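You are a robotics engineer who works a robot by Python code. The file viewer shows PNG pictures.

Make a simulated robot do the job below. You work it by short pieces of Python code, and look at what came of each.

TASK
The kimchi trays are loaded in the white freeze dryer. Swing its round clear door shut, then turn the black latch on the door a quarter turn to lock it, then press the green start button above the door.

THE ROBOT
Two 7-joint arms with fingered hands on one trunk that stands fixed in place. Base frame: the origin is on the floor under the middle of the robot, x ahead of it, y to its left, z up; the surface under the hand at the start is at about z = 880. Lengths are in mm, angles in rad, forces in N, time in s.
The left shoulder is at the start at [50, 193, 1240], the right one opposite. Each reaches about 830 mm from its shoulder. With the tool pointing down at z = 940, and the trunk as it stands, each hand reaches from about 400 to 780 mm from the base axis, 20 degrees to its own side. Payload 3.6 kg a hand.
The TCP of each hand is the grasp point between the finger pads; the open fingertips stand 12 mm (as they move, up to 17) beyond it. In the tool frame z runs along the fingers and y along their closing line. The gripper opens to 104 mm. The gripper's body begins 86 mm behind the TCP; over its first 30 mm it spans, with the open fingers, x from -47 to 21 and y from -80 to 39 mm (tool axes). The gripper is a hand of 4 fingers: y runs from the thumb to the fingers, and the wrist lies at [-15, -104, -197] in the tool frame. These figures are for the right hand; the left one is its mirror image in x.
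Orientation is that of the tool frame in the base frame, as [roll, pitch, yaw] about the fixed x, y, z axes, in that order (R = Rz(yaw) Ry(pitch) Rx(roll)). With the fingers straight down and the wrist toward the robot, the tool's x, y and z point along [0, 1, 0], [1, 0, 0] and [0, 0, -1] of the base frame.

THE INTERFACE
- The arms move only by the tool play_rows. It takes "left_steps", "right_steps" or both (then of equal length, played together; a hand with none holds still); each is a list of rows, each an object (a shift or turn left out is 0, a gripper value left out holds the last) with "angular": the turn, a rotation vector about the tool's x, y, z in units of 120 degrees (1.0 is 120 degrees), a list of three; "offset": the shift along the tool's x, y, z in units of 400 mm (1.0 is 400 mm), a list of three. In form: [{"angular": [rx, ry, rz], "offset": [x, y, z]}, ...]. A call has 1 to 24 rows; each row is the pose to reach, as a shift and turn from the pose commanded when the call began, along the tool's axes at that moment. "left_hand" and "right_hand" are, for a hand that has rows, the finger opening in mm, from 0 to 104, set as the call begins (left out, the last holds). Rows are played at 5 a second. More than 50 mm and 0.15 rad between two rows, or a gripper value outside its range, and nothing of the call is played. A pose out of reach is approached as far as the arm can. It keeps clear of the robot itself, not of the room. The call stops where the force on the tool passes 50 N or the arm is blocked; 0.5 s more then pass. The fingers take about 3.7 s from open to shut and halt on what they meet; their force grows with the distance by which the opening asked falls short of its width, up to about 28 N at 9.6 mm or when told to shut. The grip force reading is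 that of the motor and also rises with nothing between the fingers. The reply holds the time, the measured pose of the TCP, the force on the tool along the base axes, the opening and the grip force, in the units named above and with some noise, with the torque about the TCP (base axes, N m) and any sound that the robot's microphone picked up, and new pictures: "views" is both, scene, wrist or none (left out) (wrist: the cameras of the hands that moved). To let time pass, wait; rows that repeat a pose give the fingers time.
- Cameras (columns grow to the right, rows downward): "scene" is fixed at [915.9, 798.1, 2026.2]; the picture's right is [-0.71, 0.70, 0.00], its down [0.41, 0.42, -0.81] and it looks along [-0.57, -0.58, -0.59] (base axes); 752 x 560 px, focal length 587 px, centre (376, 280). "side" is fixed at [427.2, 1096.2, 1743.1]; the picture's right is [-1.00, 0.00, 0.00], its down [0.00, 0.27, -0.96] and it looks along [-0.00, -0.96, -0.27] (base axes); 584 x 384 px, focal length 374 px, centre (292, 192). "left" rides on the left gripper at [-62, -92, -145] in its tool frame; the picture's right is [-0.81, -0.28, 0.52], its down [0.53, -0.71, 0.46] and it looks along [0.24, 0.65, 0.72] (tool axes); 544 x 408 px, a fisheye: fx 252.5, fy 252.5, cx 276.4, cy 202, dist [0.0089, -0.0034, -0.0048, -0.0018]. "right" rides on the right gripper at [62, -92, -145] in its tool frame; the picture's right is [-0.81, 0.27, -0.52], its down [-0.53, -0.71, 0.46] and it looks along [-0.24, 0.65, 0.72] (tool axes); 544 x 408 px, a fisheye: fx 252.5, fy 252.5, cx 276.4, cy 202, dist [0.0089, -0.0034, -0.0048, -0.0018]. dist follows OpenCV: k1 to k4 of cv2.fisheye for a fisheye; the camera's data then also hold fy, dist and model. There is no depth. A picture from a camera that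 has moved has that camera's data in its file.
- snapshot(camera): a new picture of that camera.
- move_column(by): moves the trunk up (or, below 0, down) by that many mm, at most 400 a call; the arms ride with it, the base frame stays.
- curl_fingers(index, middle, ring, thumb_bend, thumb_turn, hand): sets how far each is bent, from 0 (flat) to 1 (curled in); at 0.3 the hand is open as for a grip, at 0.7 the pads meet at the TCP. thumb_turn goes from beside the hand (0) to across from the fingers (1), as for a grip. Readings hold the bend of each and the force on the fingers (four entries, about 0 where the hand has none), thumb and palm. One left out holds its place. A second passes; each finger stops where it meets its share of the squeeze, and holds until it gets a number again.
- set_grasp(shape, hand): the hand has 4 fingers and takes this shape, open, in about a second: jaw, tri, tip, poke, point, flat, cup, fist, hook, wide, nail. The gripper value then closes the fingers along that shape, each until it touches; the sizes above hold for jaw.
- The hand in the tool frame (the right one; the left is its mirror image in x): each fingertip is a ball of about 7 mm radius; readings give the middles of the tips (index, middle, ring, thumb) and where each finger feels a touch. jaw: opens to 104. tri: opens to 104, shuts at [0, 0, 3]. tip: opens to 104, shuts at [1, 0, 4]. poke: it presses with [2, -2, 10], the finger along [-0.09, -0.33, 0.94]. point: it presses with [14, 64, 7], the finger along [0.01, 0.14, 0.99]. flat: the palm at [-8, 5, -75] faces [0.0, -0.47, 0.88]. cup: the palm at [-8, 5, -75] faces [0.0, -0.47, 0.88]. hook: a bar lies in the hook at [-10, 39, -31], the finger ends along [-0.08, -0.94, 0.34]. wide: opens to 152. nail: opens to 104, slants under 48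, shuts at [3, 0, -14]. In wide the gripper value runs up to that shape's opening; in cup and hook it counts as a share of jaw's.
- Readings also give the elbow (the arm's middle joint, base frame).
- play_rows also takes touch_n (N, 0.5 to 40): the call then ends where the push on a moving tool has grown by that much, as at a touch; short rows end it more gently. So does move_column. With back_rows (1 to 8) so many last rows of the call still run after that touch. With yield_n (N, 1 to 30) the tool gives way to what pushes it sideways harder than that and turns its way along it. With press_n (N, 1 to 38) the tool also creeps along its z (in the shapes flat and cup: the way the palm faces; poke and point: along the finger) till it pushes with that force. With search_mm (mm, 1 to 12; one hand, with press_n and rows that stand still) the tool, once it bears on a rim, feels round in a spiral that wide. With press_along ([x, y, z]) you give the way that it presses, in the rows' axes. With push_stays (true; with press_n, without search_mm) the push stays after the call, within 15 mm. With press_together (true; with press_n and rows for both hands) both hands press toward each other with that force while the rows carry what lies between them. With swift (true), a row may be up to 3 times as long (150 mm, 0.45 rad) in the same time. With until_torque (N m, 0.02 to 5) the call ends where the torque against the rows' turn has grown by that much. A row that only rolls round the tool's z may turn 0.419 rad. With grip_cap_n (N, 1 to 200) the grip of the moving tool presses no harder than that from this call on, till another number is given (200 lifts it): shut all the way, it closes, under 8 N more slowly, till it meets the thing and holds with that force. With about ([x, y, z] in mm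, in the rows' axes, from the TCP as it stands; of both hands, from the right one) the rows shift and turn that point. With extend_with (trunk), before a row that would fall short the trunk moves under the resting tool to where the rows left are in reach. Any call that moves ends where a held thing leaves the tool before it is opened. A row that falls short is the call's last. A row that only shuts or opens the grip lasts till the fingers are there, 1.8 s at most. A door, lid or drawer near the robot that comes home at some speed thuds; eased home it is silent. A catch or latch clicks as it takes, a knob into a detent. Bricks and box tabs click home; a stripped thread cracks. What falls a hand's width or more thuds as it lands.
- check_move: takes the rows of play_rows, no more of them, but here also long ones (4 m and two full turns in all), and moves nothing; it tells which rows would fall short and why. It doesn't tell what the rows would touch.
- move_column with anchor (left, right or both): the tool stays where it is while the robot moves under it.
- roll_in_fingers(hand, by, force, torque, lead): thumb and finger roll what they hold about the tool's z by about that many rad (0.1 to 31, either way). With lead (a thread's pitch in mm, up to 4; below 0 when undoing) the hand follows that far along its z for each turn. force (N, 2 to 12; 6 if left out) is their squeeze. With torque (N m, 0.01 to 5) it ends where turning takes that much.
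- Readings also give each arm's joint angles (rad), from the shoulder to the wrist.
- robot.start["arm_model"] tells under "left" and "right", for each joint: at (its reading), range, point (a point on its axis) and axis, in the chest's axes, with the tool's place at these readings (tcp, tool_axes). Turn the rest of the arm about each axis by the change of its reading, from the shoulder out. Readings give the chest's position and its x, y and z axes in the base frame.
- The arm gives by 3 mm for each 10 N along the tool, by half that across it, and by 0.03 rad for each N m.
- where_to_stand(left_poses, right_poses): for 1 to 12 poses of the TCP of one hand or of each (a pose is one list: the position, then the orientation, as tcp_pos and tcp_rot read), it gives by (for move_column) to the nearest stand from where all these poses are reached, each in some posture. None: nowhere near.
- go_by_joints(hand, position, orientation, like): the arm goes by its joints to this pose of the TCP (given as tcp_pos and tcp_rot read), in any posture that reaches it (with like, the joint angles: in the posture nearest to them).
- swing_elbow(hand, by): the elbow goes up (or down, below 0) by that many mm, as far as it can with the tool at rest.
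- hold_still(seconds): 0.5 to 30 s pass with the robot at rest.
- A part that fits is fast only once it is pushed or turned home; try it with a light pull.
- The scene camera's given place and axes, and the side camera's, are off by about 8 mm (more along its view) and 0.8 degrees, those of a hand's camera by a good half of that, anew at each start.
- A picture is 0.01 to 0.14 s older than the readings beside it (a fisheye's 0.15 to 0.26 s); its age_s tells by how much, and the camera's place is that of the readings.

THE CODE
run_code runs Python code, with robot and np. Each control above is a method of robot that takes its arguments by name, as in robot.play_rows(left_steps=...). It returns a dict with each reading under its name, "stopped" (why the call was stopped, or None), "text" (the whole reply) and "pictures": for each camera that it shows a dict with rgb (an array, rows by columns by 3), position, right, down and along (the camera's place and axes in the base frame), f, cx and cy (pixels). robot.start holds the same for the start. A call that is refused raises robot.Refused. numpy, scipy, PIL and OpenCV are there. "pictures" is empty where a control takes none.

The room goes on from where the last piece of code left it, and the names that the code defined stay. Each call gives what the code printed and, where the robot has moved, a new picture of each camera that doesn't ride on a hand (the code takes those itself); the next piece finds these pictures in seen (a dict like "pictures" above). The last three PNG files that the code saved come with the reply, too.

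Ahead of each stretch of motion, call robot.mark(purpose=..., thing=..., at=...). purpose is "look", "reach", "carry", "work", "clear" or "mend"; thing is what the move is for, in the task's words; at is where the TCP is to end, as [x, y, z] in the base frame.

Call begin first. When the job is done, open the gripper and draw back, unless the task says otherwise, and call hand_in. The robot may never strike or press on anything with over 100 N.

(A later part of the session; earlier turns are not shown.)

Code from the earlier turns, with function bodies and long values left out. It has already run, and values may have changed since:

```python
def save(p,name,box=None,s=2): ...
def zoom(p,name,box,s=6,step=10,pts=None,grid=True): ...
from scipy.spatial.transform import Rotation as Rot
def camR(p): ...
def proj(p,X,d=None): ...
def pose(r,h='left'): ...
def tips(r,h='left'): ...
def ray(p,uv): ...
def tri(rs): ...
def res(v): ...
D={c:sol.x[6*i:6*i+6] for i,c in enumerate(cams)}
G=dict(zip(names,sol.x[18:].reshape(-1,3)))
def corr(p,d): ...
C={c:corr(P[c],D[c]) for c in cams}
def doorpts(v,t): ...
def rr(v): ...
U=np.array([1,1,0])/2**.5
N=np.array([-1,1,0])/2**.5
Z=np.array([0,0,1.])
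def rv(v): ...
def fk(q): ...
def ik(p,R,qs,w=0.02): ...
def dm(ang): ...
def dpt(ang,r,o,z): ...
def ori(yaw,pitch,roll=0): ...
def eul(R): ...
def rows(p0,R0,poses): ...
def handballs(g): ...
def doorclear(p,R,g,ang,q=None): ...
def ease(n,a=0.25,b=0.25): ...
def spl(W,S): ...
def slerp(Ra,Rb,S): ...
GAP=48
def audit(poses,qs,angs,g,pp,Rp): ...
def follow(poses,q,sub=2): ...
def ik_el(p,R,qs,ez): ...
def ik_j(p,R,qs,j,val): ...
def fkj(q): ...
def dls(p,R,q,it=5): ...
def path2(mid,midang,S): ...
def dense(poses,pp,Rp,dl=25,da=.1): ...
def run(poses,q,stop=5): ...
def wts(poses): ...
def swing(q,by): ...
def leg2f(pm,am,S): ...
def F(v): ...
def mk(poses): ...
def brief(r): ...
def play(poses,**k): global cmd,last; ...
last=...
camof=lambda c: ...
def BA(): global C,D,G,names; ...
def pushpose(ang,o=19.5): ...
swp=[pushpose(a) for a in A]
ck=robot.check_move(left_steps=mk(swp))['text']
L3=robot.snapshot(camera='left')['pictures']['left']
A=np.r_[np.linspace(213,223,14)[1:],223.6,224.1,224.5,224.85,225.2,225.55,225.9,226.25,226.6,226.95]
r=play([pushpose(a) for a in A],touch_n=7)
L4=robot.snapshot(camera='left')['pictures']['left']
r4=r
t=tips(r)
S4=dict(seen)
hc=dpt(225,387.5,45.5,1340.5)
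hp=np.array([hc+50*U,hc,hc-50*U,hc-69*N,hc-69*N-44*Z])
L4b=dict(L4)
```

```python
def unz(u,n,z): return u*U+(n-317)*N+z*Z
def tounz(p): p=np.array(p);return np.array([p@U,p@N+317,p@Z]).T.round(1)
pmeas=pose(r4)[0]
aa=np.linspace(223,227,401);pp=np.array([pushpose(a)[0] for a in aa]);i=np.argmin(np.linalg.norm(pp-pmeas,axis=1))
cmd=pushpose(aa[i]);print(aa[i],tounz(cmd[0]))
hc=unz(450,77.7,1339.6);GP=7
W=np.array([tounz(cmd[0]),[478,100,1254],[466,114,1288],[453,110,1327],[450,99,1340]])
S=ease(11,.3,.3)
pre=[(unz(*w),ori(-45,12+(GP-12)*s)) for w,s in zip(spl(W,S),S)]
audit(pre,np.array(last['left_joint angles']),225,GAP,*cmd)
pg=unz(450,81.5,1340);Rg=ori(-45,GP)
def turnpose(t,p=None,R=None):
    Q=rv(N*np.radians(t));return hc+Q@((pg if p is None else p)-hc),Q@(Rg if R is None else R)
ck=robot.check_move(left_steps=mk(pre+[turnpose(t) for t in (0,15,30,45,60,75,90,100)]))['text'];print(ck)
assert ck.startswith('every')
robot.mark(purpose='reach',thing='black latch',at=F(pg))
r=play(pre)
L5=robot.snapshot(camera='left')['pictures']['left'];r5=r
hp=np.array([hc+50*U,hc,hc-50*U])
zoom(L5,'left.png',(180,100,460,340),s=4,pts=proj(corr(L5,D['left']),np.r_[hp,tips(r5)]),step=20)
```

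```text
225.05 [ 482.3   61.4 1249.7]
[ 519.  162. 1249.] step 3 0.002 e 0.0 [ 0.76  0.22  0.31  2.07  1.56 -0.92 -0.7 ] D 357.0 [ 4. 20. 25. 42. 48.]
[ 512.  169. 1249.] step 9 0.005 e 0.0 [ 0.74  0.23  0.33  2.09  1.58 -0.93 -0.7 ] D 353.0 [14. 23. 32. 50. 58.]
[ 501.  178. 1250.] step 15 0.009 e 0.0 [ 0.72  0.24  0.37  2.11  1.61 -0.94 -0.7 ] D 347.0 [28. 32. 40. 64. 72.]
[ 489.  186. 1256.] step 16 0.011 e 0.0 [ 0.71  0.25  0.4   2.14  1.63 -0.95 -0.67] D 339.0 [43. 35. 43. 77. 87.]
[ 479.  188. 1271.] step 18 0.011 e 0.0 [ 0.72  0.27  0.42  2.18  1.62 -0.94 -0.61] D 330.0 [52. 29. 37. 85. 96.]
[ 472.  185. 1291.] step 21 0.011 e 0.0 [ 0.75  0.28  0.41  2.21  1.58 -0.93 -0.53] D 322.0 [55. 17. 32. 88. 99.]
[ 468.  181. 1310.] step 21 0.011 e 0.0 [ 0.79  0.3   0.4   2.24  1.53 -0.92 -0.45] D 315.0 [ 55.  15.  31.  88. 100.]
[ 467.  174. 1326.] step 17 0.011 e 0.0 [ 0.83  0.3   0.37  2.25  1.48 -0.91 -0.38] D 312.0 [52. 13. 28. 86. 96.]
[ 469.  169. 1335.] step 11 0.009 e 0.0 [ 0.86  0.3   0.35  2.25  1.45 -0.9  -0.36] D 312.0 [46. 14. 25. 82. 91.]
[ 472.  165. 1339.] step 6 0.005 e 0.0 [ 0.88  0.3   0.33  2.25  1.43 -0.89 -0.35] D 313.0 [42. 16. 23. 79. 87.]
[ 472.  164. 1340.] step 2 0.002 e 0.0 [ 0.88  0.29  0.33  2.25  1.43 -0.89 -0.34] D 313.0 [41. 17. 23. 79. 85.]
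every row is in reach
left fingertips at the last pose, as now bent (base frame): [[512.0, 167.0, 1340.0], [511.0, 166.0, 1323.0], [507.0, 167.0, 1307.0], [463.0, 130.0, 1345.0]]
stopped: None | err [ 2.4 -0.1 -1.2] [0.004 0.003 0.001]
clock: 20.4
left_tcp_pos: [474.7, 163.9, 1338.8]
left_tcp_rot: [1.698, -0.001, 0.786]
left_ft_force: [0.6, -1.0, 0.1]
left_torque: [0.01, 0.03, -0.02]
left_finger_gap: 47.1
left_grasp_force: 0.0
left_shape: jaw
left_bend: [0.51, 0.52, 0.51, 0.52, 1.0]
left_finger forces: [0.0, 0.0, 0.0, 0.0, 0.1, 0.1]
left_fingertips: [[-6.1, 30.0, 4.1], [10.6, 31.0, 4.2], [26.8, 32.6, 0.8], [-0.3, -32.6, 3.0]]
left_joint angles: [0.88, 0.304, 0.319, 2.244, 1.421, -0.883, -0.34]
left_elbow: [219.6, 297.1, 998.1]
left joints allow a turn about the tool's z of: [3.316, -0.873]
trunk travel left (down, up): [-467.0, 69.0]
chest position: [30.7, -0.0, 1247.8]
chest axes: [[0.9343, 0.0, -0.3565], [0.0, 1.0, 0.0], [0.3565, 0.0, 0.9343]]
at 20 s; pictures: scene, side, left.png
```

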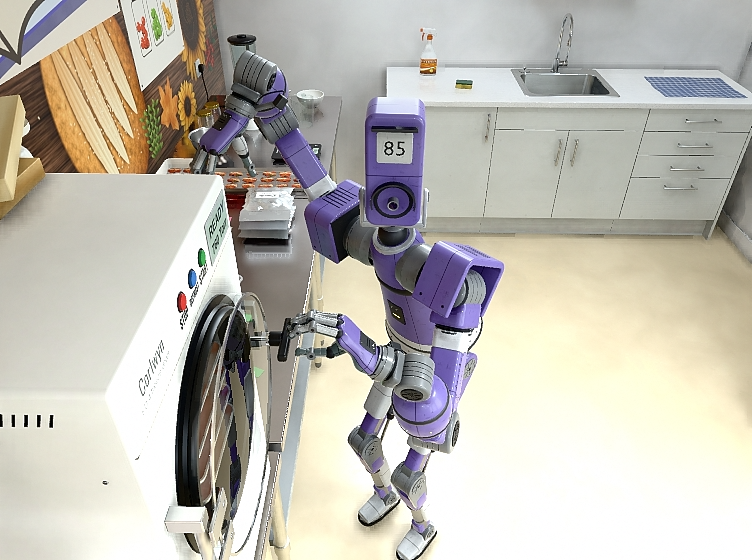

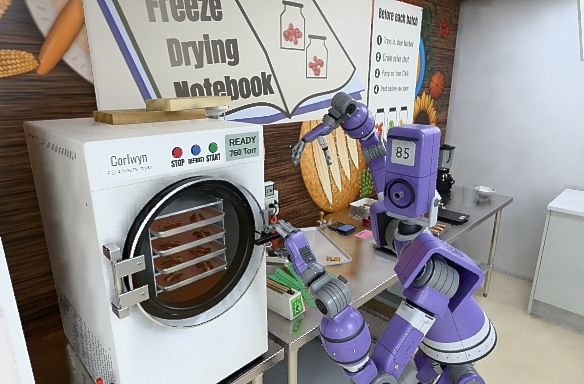

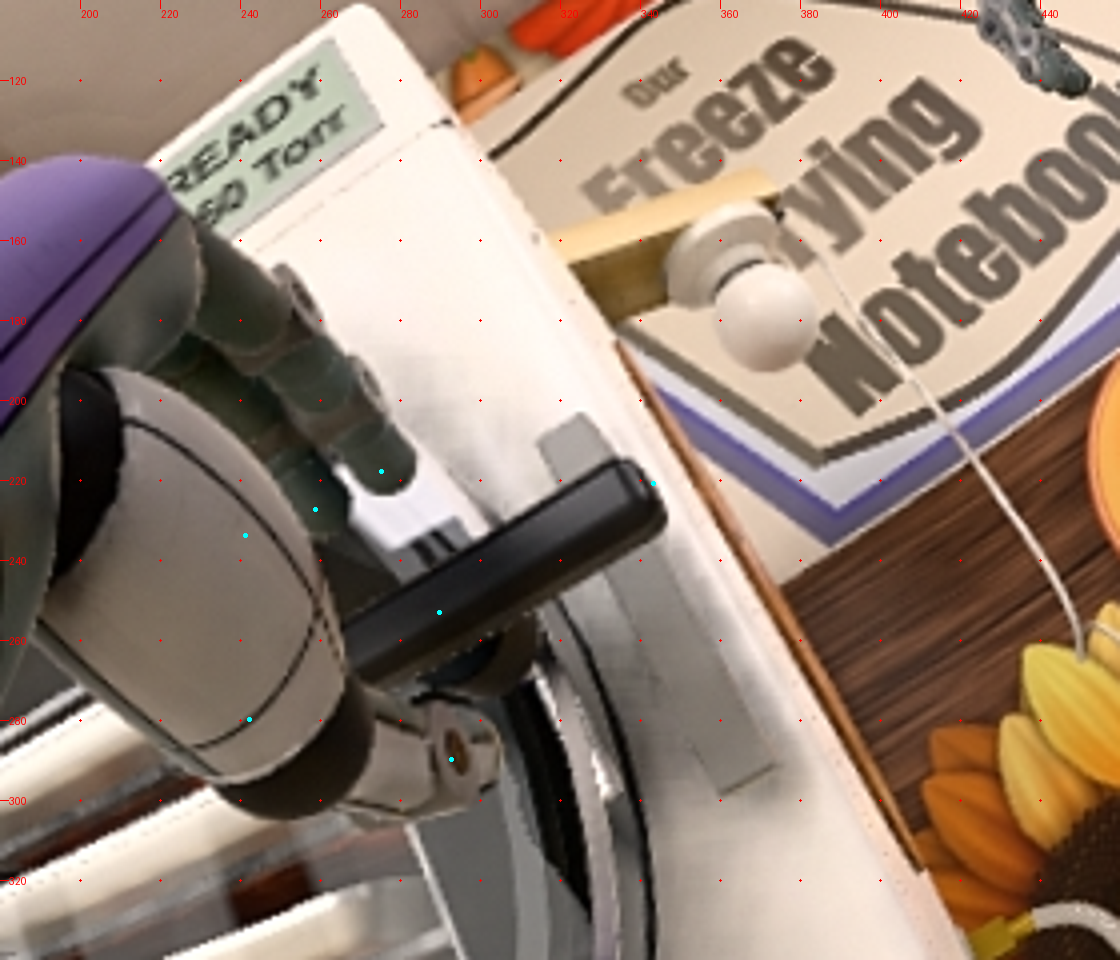

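```python
pg=unz(450,82,1340)
pa=cmd[0].copy()
r=play([(pa+(pg-pa)*s,Rg) for s in (.35,.8,1,1,1,1,1,1,1)],left_hand=0)
L6=robot.snapshot(camera='left')['pictures']['left'];r6=r
print(tounz(pose(r)[0]),tounz(tips(r)))
zoom(L6,'left.png',(180,100,460,340),s=4,step=20,grid=False)
zoom(robot.snapshot(camera='scene')['pictures']['scene'],'a.png',(225,290,345,390),s=9,grid=False)
print(robot.check_move(left_steps=mk([turnpose(t) for t in np.linspace(0,102,18)[1:]]))['text'])
```

```text
stopped: None | err [0.2 0.8 1.1] [ 0.004 -0.003  0.005]
clock: 22.7
left_tcp_pos: [484.6, 152.8, 1341.1]
left_tcp_rot: [1.694, -0.005, 0.79]
left_ft_force: [-0.5, 1.0, 3.7]
left_mean force: [-0.45, 0.7, 2.27]
left_torque: [-0.04, -0.13, 0.01]
left_finger_gap: 11.5
left_grasp_force: 11.5
left_shape: jaw
left_bend: [0.66, 0.64, 0.66, 0.65, 1.0]
left_finger forces: [6.0, 5.2, 2.6, 0.1, 8.5, 0.0]
left_fingertips: [[-7.5, 11.9, 3.9], [10.7, 13.9, 3.8], [27.5, 12.3, 1.1], [-0.2, -13.6, 2.2]]
left_touch: [[-5.6, 9.2, 5.8], [7.8, 11.4, 11.0], [27.1, 6.9, 0.3], [-0.2, -8.8, 2.0]]
left_joint angles: [0.902, 0.284, 0.274, 2.218, 1.386, -0.86, -0.356]
left_elbow: [226.4, 289.2, 998.0]
left joints allow a turn about the tool's z of: [3.316, -1.047]
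trunk travel left (down, up): [-467.0, 69.0]
chest position: [30.5, 0.1, 1247.8]
chest axes: [[0.9344, 0.0, -0.3563], [0.0, 1.0, -0.0001], [0.3563, 0.0001, 0.9344]]
[ 450.7   82.4 1341.1] [[ 443.2   77.  1352.4]
 [ 461.4   77.  1354.5]
 [ 478.2   79.9 1353.3]
 [ 450.6   81.9 1327.3]]
every row is in reach
left fingertips at the last pose, as now bent (base frame): [[498.0, 157.0, 1343.0], [497.0, 155.0, 1326.0], [492.0, 154.0, 1310.0], [477.0, 141.0, 1342.0]]
at 23 s; pictures: scene, side, left.png, a.png
```

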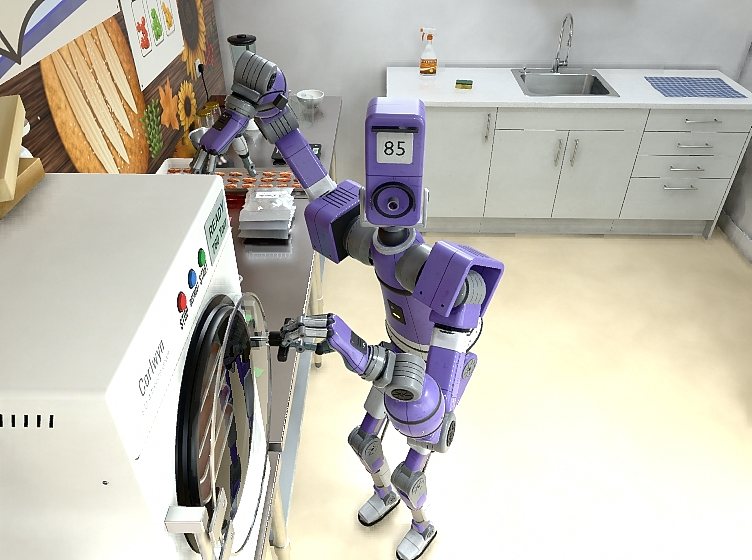

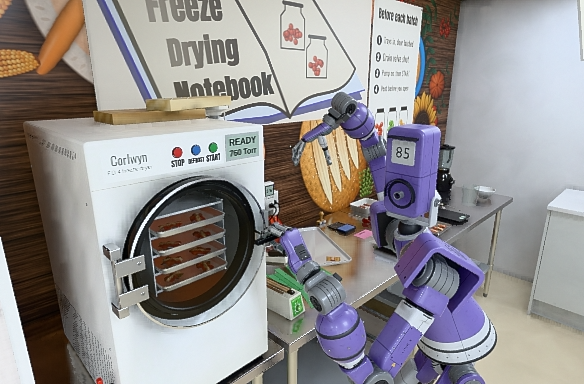

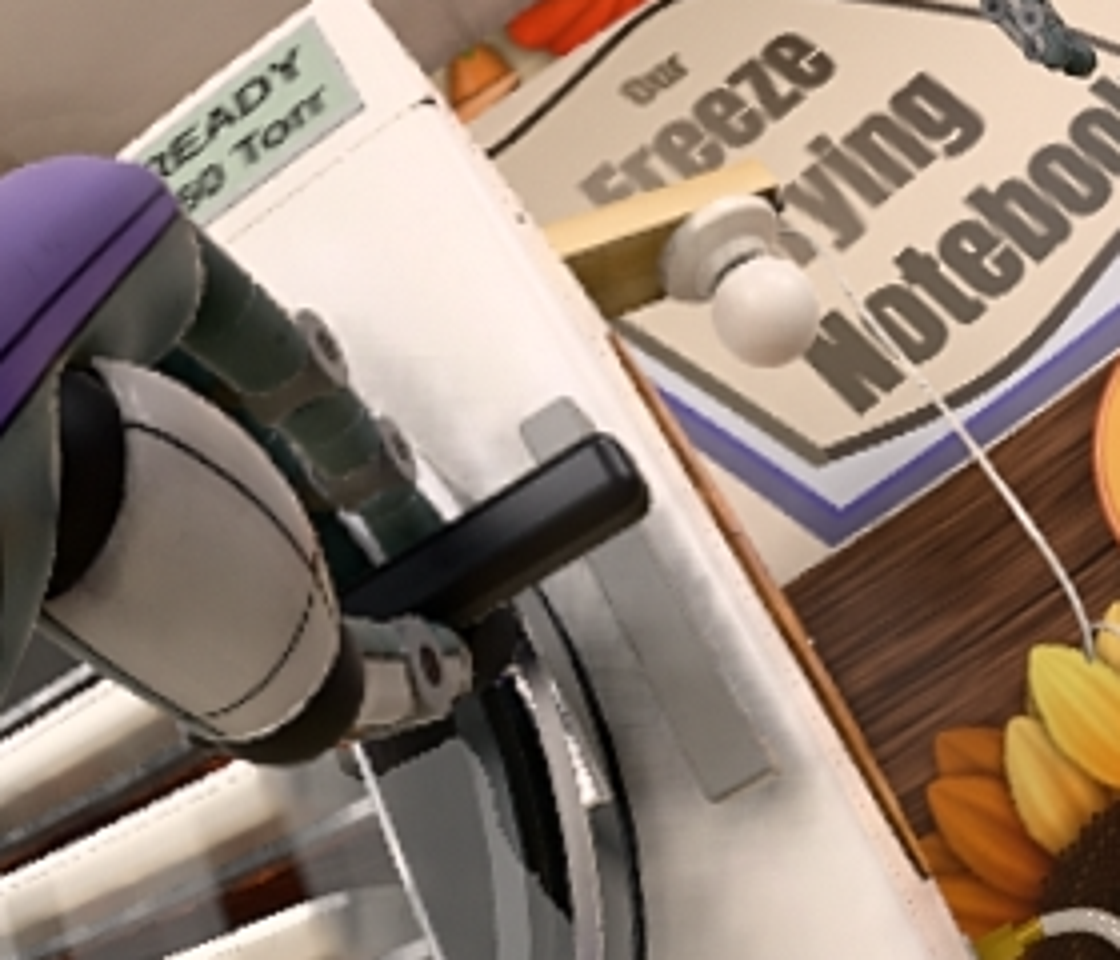

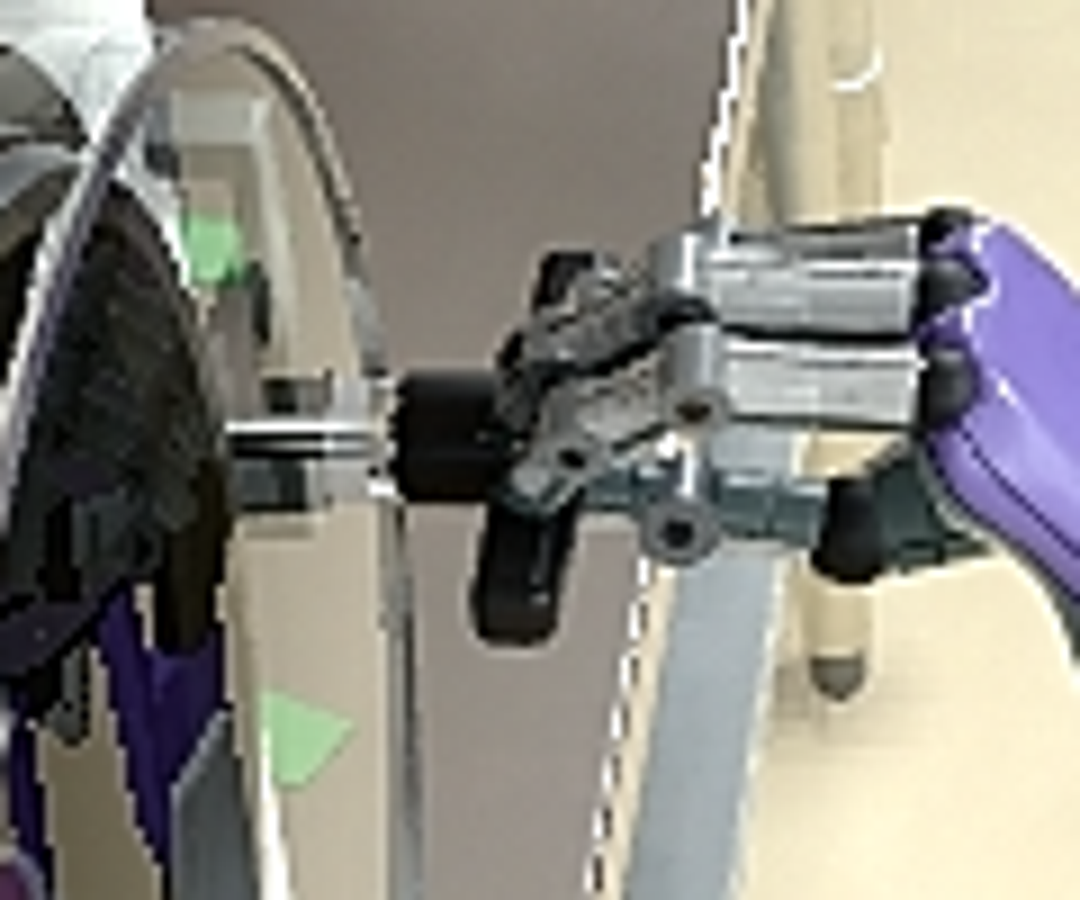

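```python
hc=unz(450.3,77.7,1340.3)
S=ease(17,.2,.35)
tr=[(turnpose(92*s)[0]-N*min(1,s*4)*1.2,turnpose(92*s)[1]) for s in S]
robot.mark(purpose='work',thing='black latch',at=F(tr[-1][0]))
r=play(tr,until_torque=0.6)
def ang_of(r): return np.degrees(Rot.from_matrix(pose(r)[1]@Rg.T).as_rotvec()@N)
print('hand turned',ang_of(r),'torque about axis',np.array(r['left_torque'])@N,tounz(pose(r)[0]),tounz(tips(r)))
L7=robot.snapshot(camera='left')['pictures']['left'];r7=r
hp=np.array([hc+50*Z,hc,hc-50*Z])
zoom(L7,'left.png',(180,100,460,380),s=4,step=20,grid=False,pts=proj(corr(L7,D['left']),hp))
zoom(robot.snapshot(camera='scene')['pictures']['scene'],'a.png',(225,290,345,390),s=9,grid=False,pts=proj(C['scene'],hp))
zoom(robot.snapshot(camera='side')['pictures']['side'],'b.png',(225,195,315,280),s=11,grid=False,pts=proj(C['side'],hp))
```

```text
stopped: None | err [ 1.3  3.5 -0.8] [ 0.01  -0.007  0.014]
clock: 26.5
left_tcp_pos: [486.5, 154.7, 1339.8]
left_tcp_rot: [-1.53, 1.548, -2.424]
left_ft_force: [0.3, 5.9, 0.4]
left_torque: [0.19, -0.12, 0.21]
left_finger_gap: 8.6
left_grasp_force: 27.8
left_shape: jaw
left_bend: [0.66, 0.66, 0.66, 0.66, 1.0]
left_finger forces: [19.9, 15.8, 5.9, 0.1, 26.8, 0.0]
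left_fingertips: [[-6.5, 12.0, 4.3], [12.2, 12.7, 3.7], [27.4, 12.0, 0.5], [-1.0, -13.0, 3.0]]
left_touch: [[-3.1, 11.4, 9.7], [10.7, 9.4, 7.8], [28.4, 7.6, 1.9], [-0.4, -9.4, 2.1]]
left_joint angles: [1.112, 0.271, 0.096, 2.478, 0.503, -1.621, 1.759]
left_elbow: [278.2, 279.0, 1040.6]
left joints allow a turn about the tool's z of: [6.283, -1.222]
trunk travel left (down, up): [-467.0, 69.0]
chest position: [32.2, 0.8, 1247.5]
chest axes: [[0.9344, -0.0003, -0.3561], [0.0, 1.0, -0.0008], [0.3561, 0.0008, 0.9344]]
hand turned 91.30097625014767 torque about axis -0.2192031021678297 [ 453.4   82.4 1339.8] [[ 465.    76.8 1346. ]
 [ 465.3   77.3 1327.3]
 [ 464.6   80.6 1312.1]
 [ 440.2   80.8 1341.1]]
at 27 s; pictures: scene, side, left.png, a.png, b.png
```

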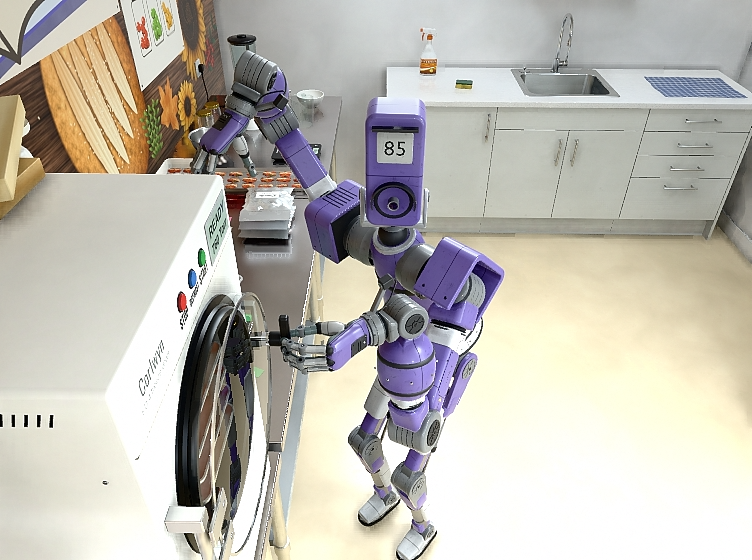

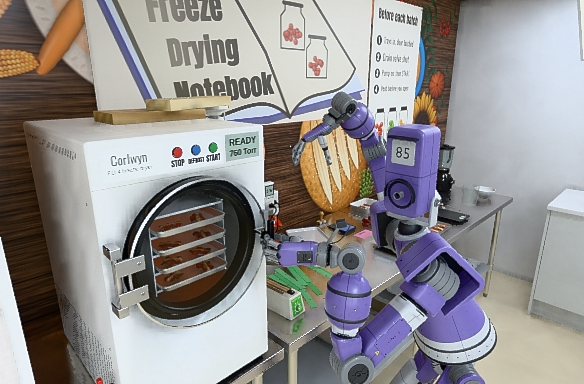

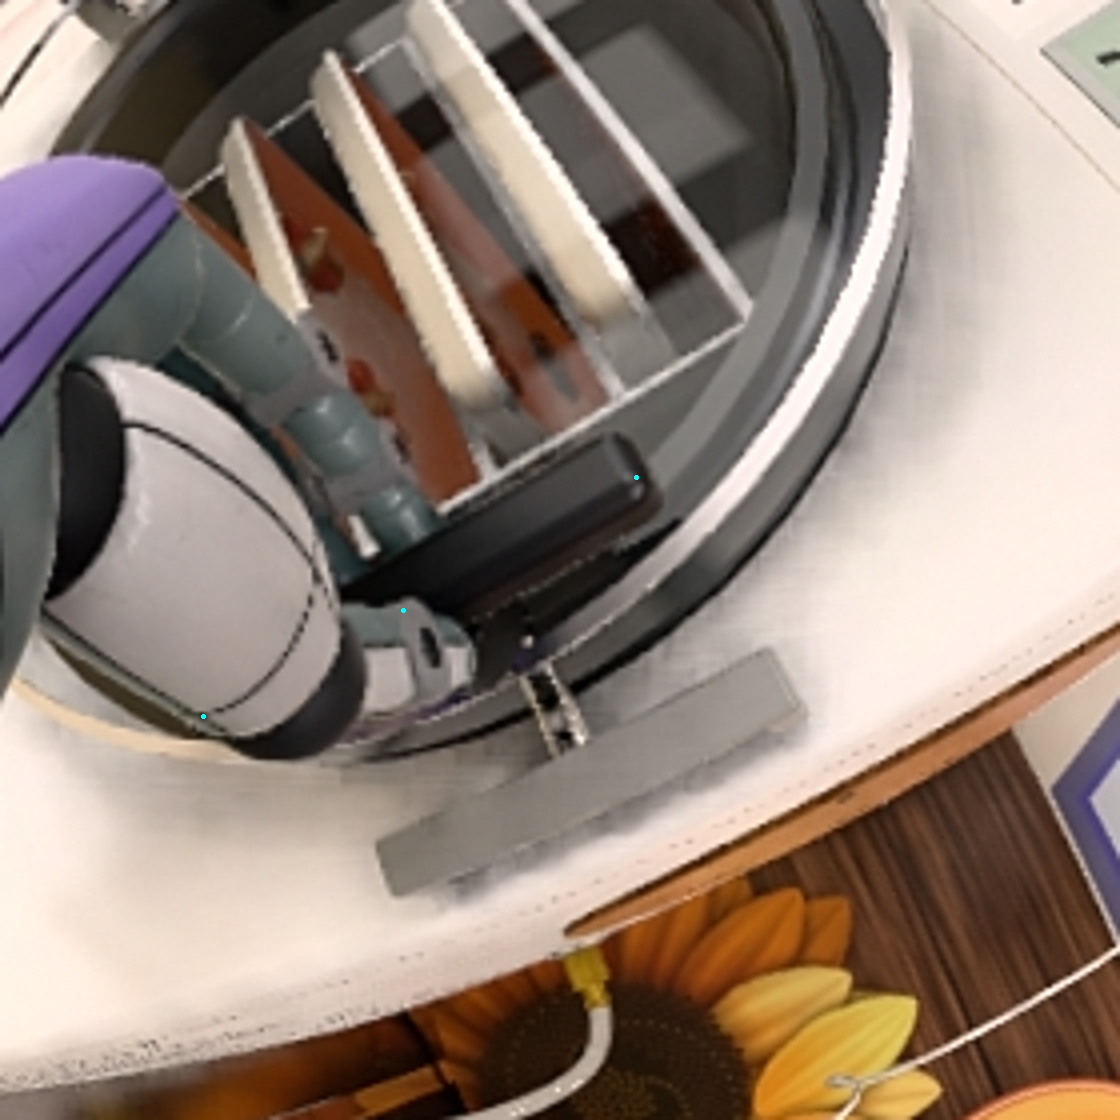

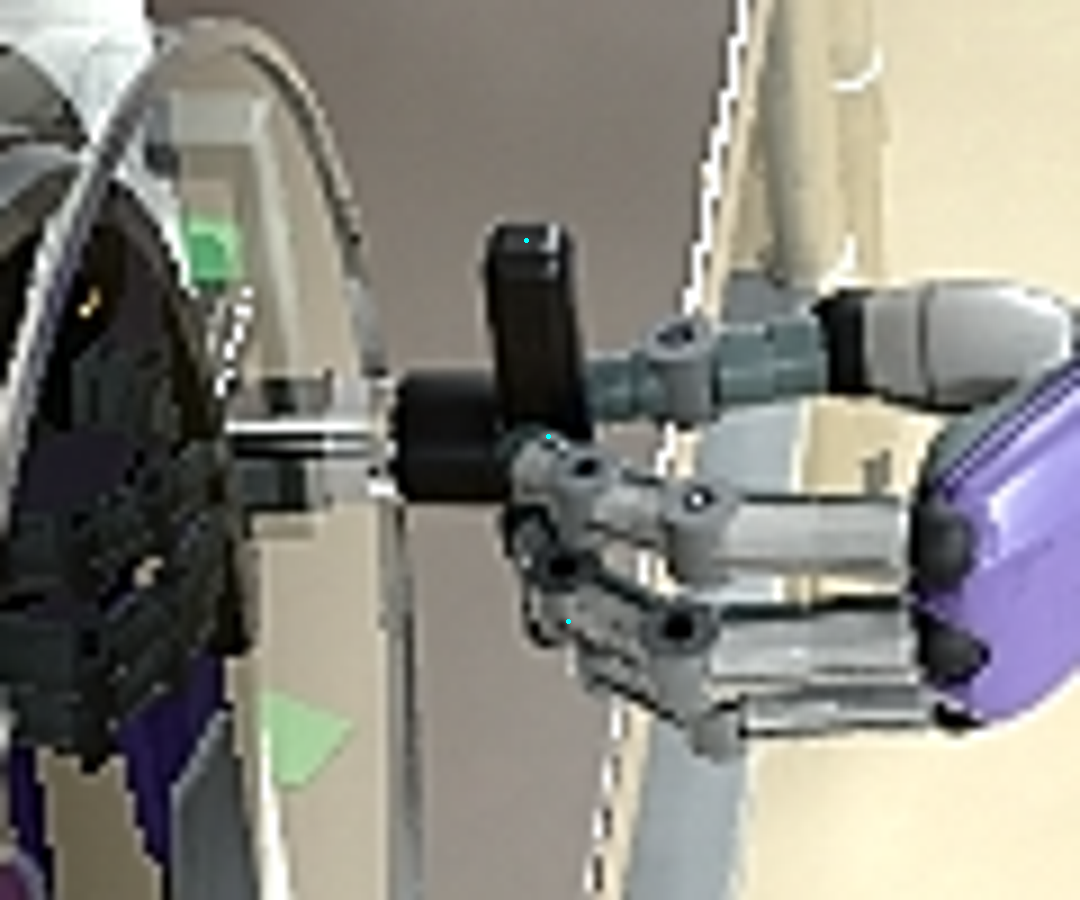

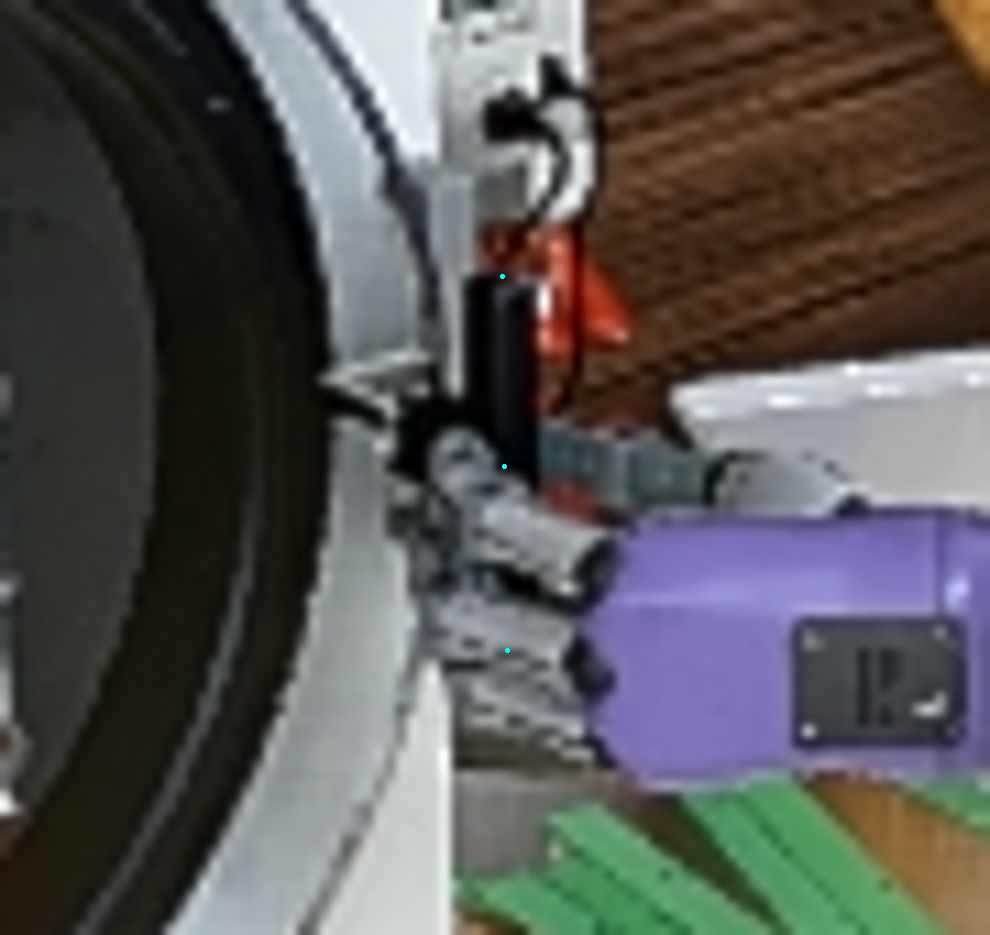

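```python
gb=unz(566.8,2,1589.3)
Rb=ori(-32,-4,-80);ptip=np.array([-2,-2,10.]);fdir=Rb@np.array([.09,-.33,.94]);print('finger dir',fdir@U,fdir@N,fdir[2])
pb=gb+38*N-Rb@ptip
W=np.array([tounz(cmd[0]),[452,112,1352],[480,122,1450],[545,85,1570],tounz(pb)])
S=ease(17,.25,.3)
go=[(cmd[0].copy(),cmd[1].copy())]*4+list(zip([unz(*w) for w in spl(W,S)],slerp(cmd[1],Rb,np.clip((S-.2)/.8,0,1))))
audit(go[3:],np.array(last['left_joint angles']),225,34,*cmd)
ck=robot.check_move(left_steps=mk(go+[(pb-45*N,Rb)]))['text'];print(ck)
if ck.startswith('every'):
    robot.mark(purpose='clear',thing='black latch',at=F(go[8][0]))
    r=play(go[:3],left_hand=36)
    assert r['left_finger_gap']>20
    robot.mark(purpose='reach',thing='green start button',at=F(pb))
    r=play(go[4:])
    r=robot.set_grasp(shape='poke',hand='left');brief(r);last=r
    L8=robot.snapshot(camera='left')['pictures']['left'];r8=r
    zoom(L8,'left.png',(180,130,460,380),s=4,step=20,pts=proj(corr(L8,D['left']),np.r_[[gb],tips(r8)]))
    zoom(robot.snapshot(camera='scene')['pictures']['scene'],'a.png',(170,200,330,380),s=6,grid=False,pts=proj(C['scene'],np.r_[[gb],tips(r8)]))
    print(tounz(tips(r8)))
```

```text
finger dir -0.08820048475243894 -0.9931863227462795 -0.08001001686762235
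[ 485.  151. 1341.] step 0 0.000 e 0.0 [ 1.12  0.27  0.1   2.48  0.52 -1.63  1.77] D 252.0 [24. -8.  3. 58. 68.]
[ 484.  153. 1341.] step 2 0.000 e 0.0 [ 1.12  0.27  0.11  2.48  0.52 -1.64  1.77] D 251.0 [26. -8.  5. 60. 70.]
[ 479.  157. 1342.] step 7 0.000 e 0.0 [ 1.12  0.28  0.13  2.49  0.55 -1.65  1.77] D 248.0 [32. -7. 10. 66. 77.]
[ 472.  165. 1344.] step 11 0.000 e 0.0 [ 1.13  0.29  0.16  2.5   0.58 -1.67  1.77] D 244.0 [43.  2. 20. 77. 87.]
[ 465.  175. 1352.] step 14 0.000 e 0.0 [ 1.15  0.31  0.2   2.51  0.63 -1.71  1.78] D 243.0 [55. 14. 32. 89. 99.]
[ 461.  184. 1370.] step 20 0.017 e 0.0 [ 1.22  0.34  0.21  2.49  0.65 -1.75  1.79] D 249.0 [ 64.  24.  42.  99. 108.]
[ 463.  191. 1396.] step 27 0.042 e 0.0 [ 1.32  0.37  0.18  2.45  0.63 -1.79  1.81] D 260.0 [ 68.  34.  52. 107. 113.]
[ 470.  197. 1427.] step 32 0.042 e 0.0 [ 1.43  0.39  0.13  2.38  0.59 -1.8   1.81] D 278.0 [ 69.  56.  72. 121. 113.]
[ 481.  203. 1460.] step 35 0.042 e 0.0 [ 1.54  0.4   0.08  2.29  0.55 -1.8   1.8 ] D 303.0 [ 66.  85. 100. 141. 110.]
[ 494.  210. 1492.] step 36 0.042 e 0.0 [ 1.64  0.41  0.03  2.18  0.51 -1.77  1.78] D 331.0 [ 62. 116. 132. 165. 105.]
[ 510.  216. 1522.] step 34 0.042 e 0.0 [ 1.73  0.41 -0.02  2.06  0.46 -1.72  1.75] D 359.0 [ 56. 148. 163. 191.  97.]
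[ 528.  220. 1548.] step 31 0.042 e 0.0 [ 1.8   0.4  -0.07  1.95  0.41 -1.67  1.73] D 385.0 [ 48. 143. 159. 215.  87.]
[ 546.  221. 1567.] step 26 0.042 e 0.0 [ 1.85  0.39 -0.12  1.86  0.35 -1.6   1.71] D 407.0 [ 43. 135. 150. 208.  74.]
[ 562.  220. 1578.] step 19 0.037 e 0.0 [ 1.88  0.37 -0.15  1.79  0.3  -1.55  1.71] D 421.0 [ 39. 125. 141. 198.  61.]
[ 574.  217. 1583.] step 14 0.029 e 0.0 [ 1.89  0.36 -0.18  1.75  0.26 -1.5   1.71] D 430.0 [ 36. 117. 132. 190.  50.]
[ 583.  214. 1585.] step 9 0.021 e 0.0 [ 1.9   0.35 -0.2   1.72  0.23 -1.47  1.72] D 436.0 [ 34. 111. 126. 183.  41.]
[ 588.  213. 1587.] step 6 0.012 e 0.0 [ 1.9   0.34 -0.21  1.7   0.21 -1.46  1.72] D 440.0 [ 34. 107. 122. 179.  36.]
[ 590.  212. 1587.] step 2 0.004 e 0.0 [ 1.9   0.34 -0.22  1.7   0.2  -1.45  1.72] D 441.0 [ 34. 106. 120. 178.  35.]
every row is in reach
left fingertips at the last pose, as now bent (base frame): [[630.0, 186.0, 1595.0], [634.0, 189.0, 1578.0], [632.0, 192.0, 1562.0], [618.0, 166.0, 1586.0]]
stopped: None | err [ 1.1  4.  -0.4] [ 0.012 -0.011  0.024]
clock: 29.1
left_tcp_pos: [486.3, 155.2, 1340.2]
left_tcp_rot: [-1.458, 1.552, -2.342]
left_ft_force: [0.3, 0.6, 0.1]
left_mean force: [-0.06, 0.3, -0.4]
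left_torque: [0.02, -0.05, 0.0]
left_finger_gap: 36.2
left_grasp_force: 0.1
left_shape: jaw
left_bend: [0.56, 0.56, 0.56, 0.56, 1.0]
left_finger forces: [0.0, 0.0, 0.0, 0.0, 0.1, 0.0]
left_fingertips: [[-6.4, 24.9, 4.0], [11.7, 25.0, 3.8], [27.2, 25.1, -0.5], [-0.4, -25.9, 2.5]]
left_joint angles: [1.11, 0.274, 0.094, 2.482, 0.496, -1.62, 1.759]
left_elbow: [274.4, 279.6, 1041.4]
left joints allow a turn about the tool's z of: [6.283, -1.222]
trunk travel left (down, up): [-467.0, 69.0]
chest position: [31.9, -0.3, 1246.8]
chest axes: [[0.9345, 0.0, -0.356], [0.0, 1.0, 0.0], [0.356, 0.0, 0.9345]]
stopped: None | err [-0.1 -1.4 -0.1] [ 0.001 -0.003 -0.003]
clock: 32.8
left_tcp_pos: [589.4, 210.7, 1586.9]
left_tcp_rot: [1.184, 1.38, 0.629]
left_ft_force: [0.2, 0.3, 0.4]
left_torque: [0.02, -0.01, 0.04]
left_finger_gap: 36.2
left_grasp_force: 0.1
left_shape: jaw
left_bend: [0.56, 0.56, 0.56, 0.56, 1.0]
left_finger forces: [0.1, 0.0, 0.0, 0.0, 0.1, 0.0]
left_fingertips: [[-6.4, 24.9, 4.0], [11.7, 25.0, 3.8], [27.2, 25.1, -0.5], [-0.4, -25.9, 2.5]]
left_joint angles: [1.901, 0.346, -0.223, 1.698, 0.208, -1.445, 1.728]
left_elbow: [347.3, 293.7, 1258.8]
left joints allow a turn about the tool's z of: [3.316, -2.094]
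trunk travel left (down, up): [-467.0, 69.0]
chest position: [32.0, -0.4, 1246.4]
chest axes: [[0.9342, 0.0, -0.3567], [0.0, 1.0, 0.0], [0.3567, 0.0, 0.9342]]
clock: 34.4
left_tcp_pos: [589.2, 210.7, 1586.8]
left_tcp_rot: [1.175, 1.38, 0.621]
left_ft_force: [0.6, 0.7, -0.6]
left_torque: [0.02, -0.02, 0.0]
left_finger_gap: 0.3
left_grasp_force: 0.0
left_shape: poke
left_bend: [0.69, 0.9, 0.93, 1.0, 0.92]
left_finger forces: [0.0, 0.0, 0.0, 0.1, 0.0, 0.0]
left_fingertips: [[-2.0, 3.5, 4.4], [9.8, -2.8, -41.9], [25.1, -6.4, -52.5], [-11.6, 0.0, -35.2]]
left_joint angles: [1.901, 0.346, -0.223, 1.7, 0.208, -1.445, 1.728]
left_elbow: [347.3, 293.7, 1258.8]
trunk travel left (down, up): [-467.0, 69.0]
chest position: [32.1, -0.3, 1246.5]
chest axes: [[0.9342, 0.0, -0.3568], [0.0, 1.0, 0.0], [0.3568, 0.0, 0.9342]]
[[ 569.6   46.  1589.7]
 [ 555.4   89.1 1573.6]
 [ 552.5   98.1 1557.2]
 [ 555.6   83.9 1595.6]]
at 34 s; pictures: scene, side, left.png, a.png
```

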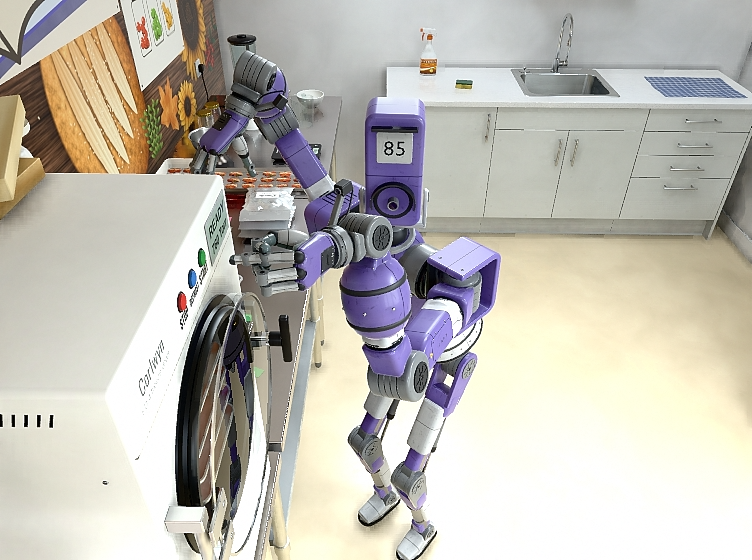

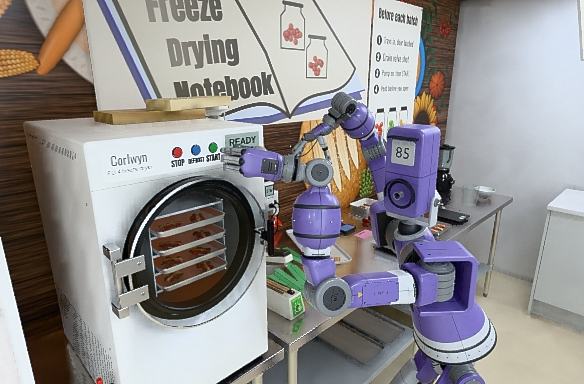

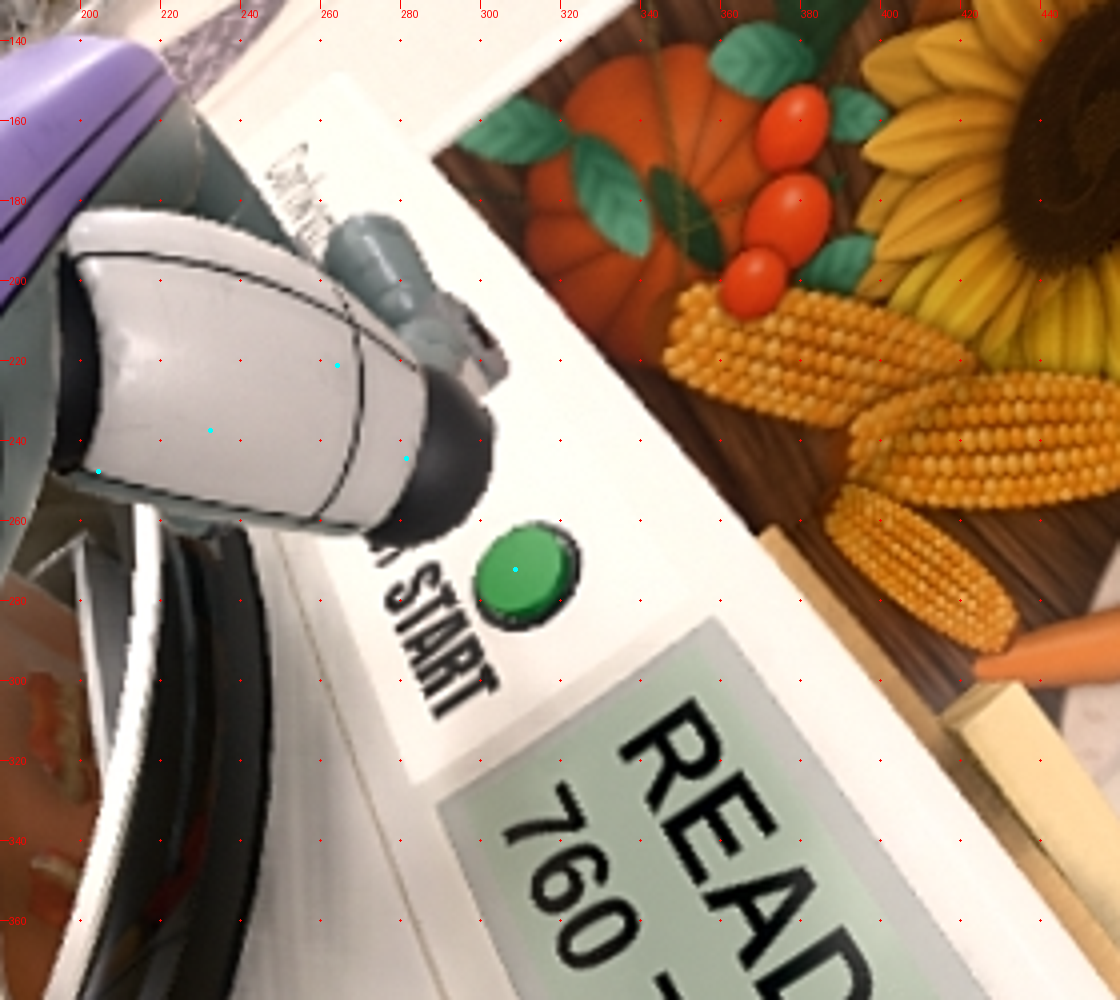

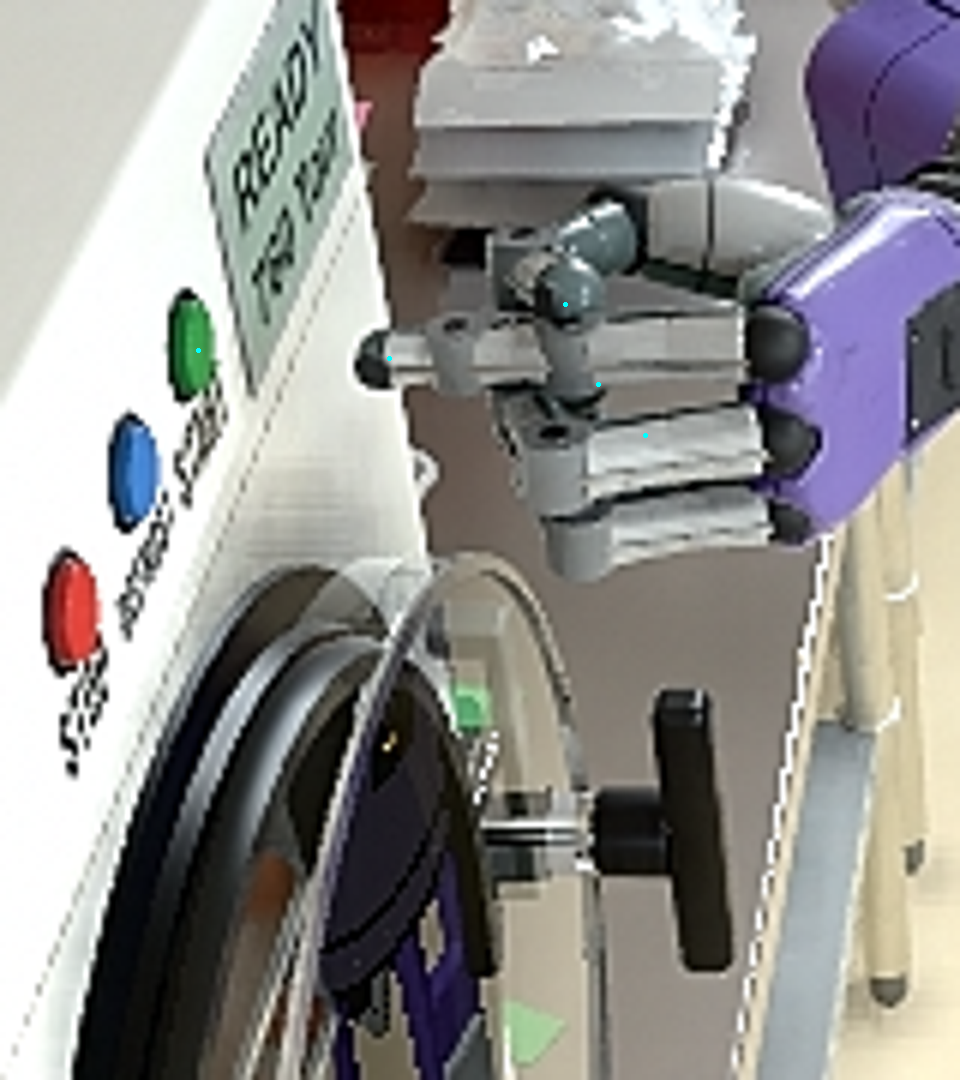

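```python
pa=cmd[0].copy()
ds=[4,9,14,19,24,29,33,35.5,37.5,39,40.5,42,43.5,45,46.5]
pr=[(pa-d*N-2*min(1,d/25)*U,Rb) for d in ds]
robot.mark(purpose='work',thing='green start button',at=F(pa-40*N-2*U))
r=play(pr,touch_n=9)
print(tounz(tips(r)))
L9=robot.snapshot(camera='left')['pictures']['left'];r9=r
save(L9,'left.png',s=2)
zoom(robot.snapshot(camera='scene')['pictures']['scene'],'a.png',(160,170,300,330),s=6,grid=False)
```

```text
stopped: stopped in row 14 (left hand): the force on the tool changed by as much as was asked; the commanded pose now lies on the row's line, as far along as the tool got | err [-5.8  5.2  1.3] [-0.006 -0.007  0.004]
clock: 37.8
left_tcp_pos: [615.2, 183.0, 1588.3]
left_tcp_rot: [1.139, 1.381, 0.591]
left_ft_force: [-2.0, 3.5, -0.3]
left_torque: [-0.01, -0.01, 0.02]
left_finger_gap: 0.3
left_grasp_force: 0.1
left_shape: poke
left_bend: [0.71, 0.93, 0.95, 1.0, 1.0]
left_finger forces: [3.7, 0.1, 0.0, 0.0, 0.0, 0.1]
left_fingertips: [[-1.5, 1.1, 3.5], [9.5, -3.8, -46.4], [24.9, -7.2, -55.4], [-6.0, -2.9, -40.6]]
left_touch: [[-5.0, 3.0, 11.1], -, -, -]
left_joint angles: [1.918, 0.274, -0.272, 1.604, 0.127, -1.375, 1.759]
left_elbow: [353.2, 271.9, 1261.6]
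left joints allow a turn about the tool's z of: [2.967, -1.92]
trunk travel left (down, up): [-467.0, 69.0]
chest position: [31.7, 0.0, 1248.0]
chest axes: [[0.9344, -0.0002, -0.3563], [0.0, 1.0, -0.0005], [0.3563, 0.0004, 0.9344]]
heard: click
stopped in row 14 (left hand): the force on the tool changed by as much as was asked; the commanded pose now lies on the row's line, as far along as the tool got
[[ 566.     8.3 1590.2]
 [ 552.    55.2 1574.7]
 [ 549.5   62.5 1558.2]
 [ 551.3   50.3 1590.5]]
at 38 s; pictures: scene, side, left.png, a.png
```

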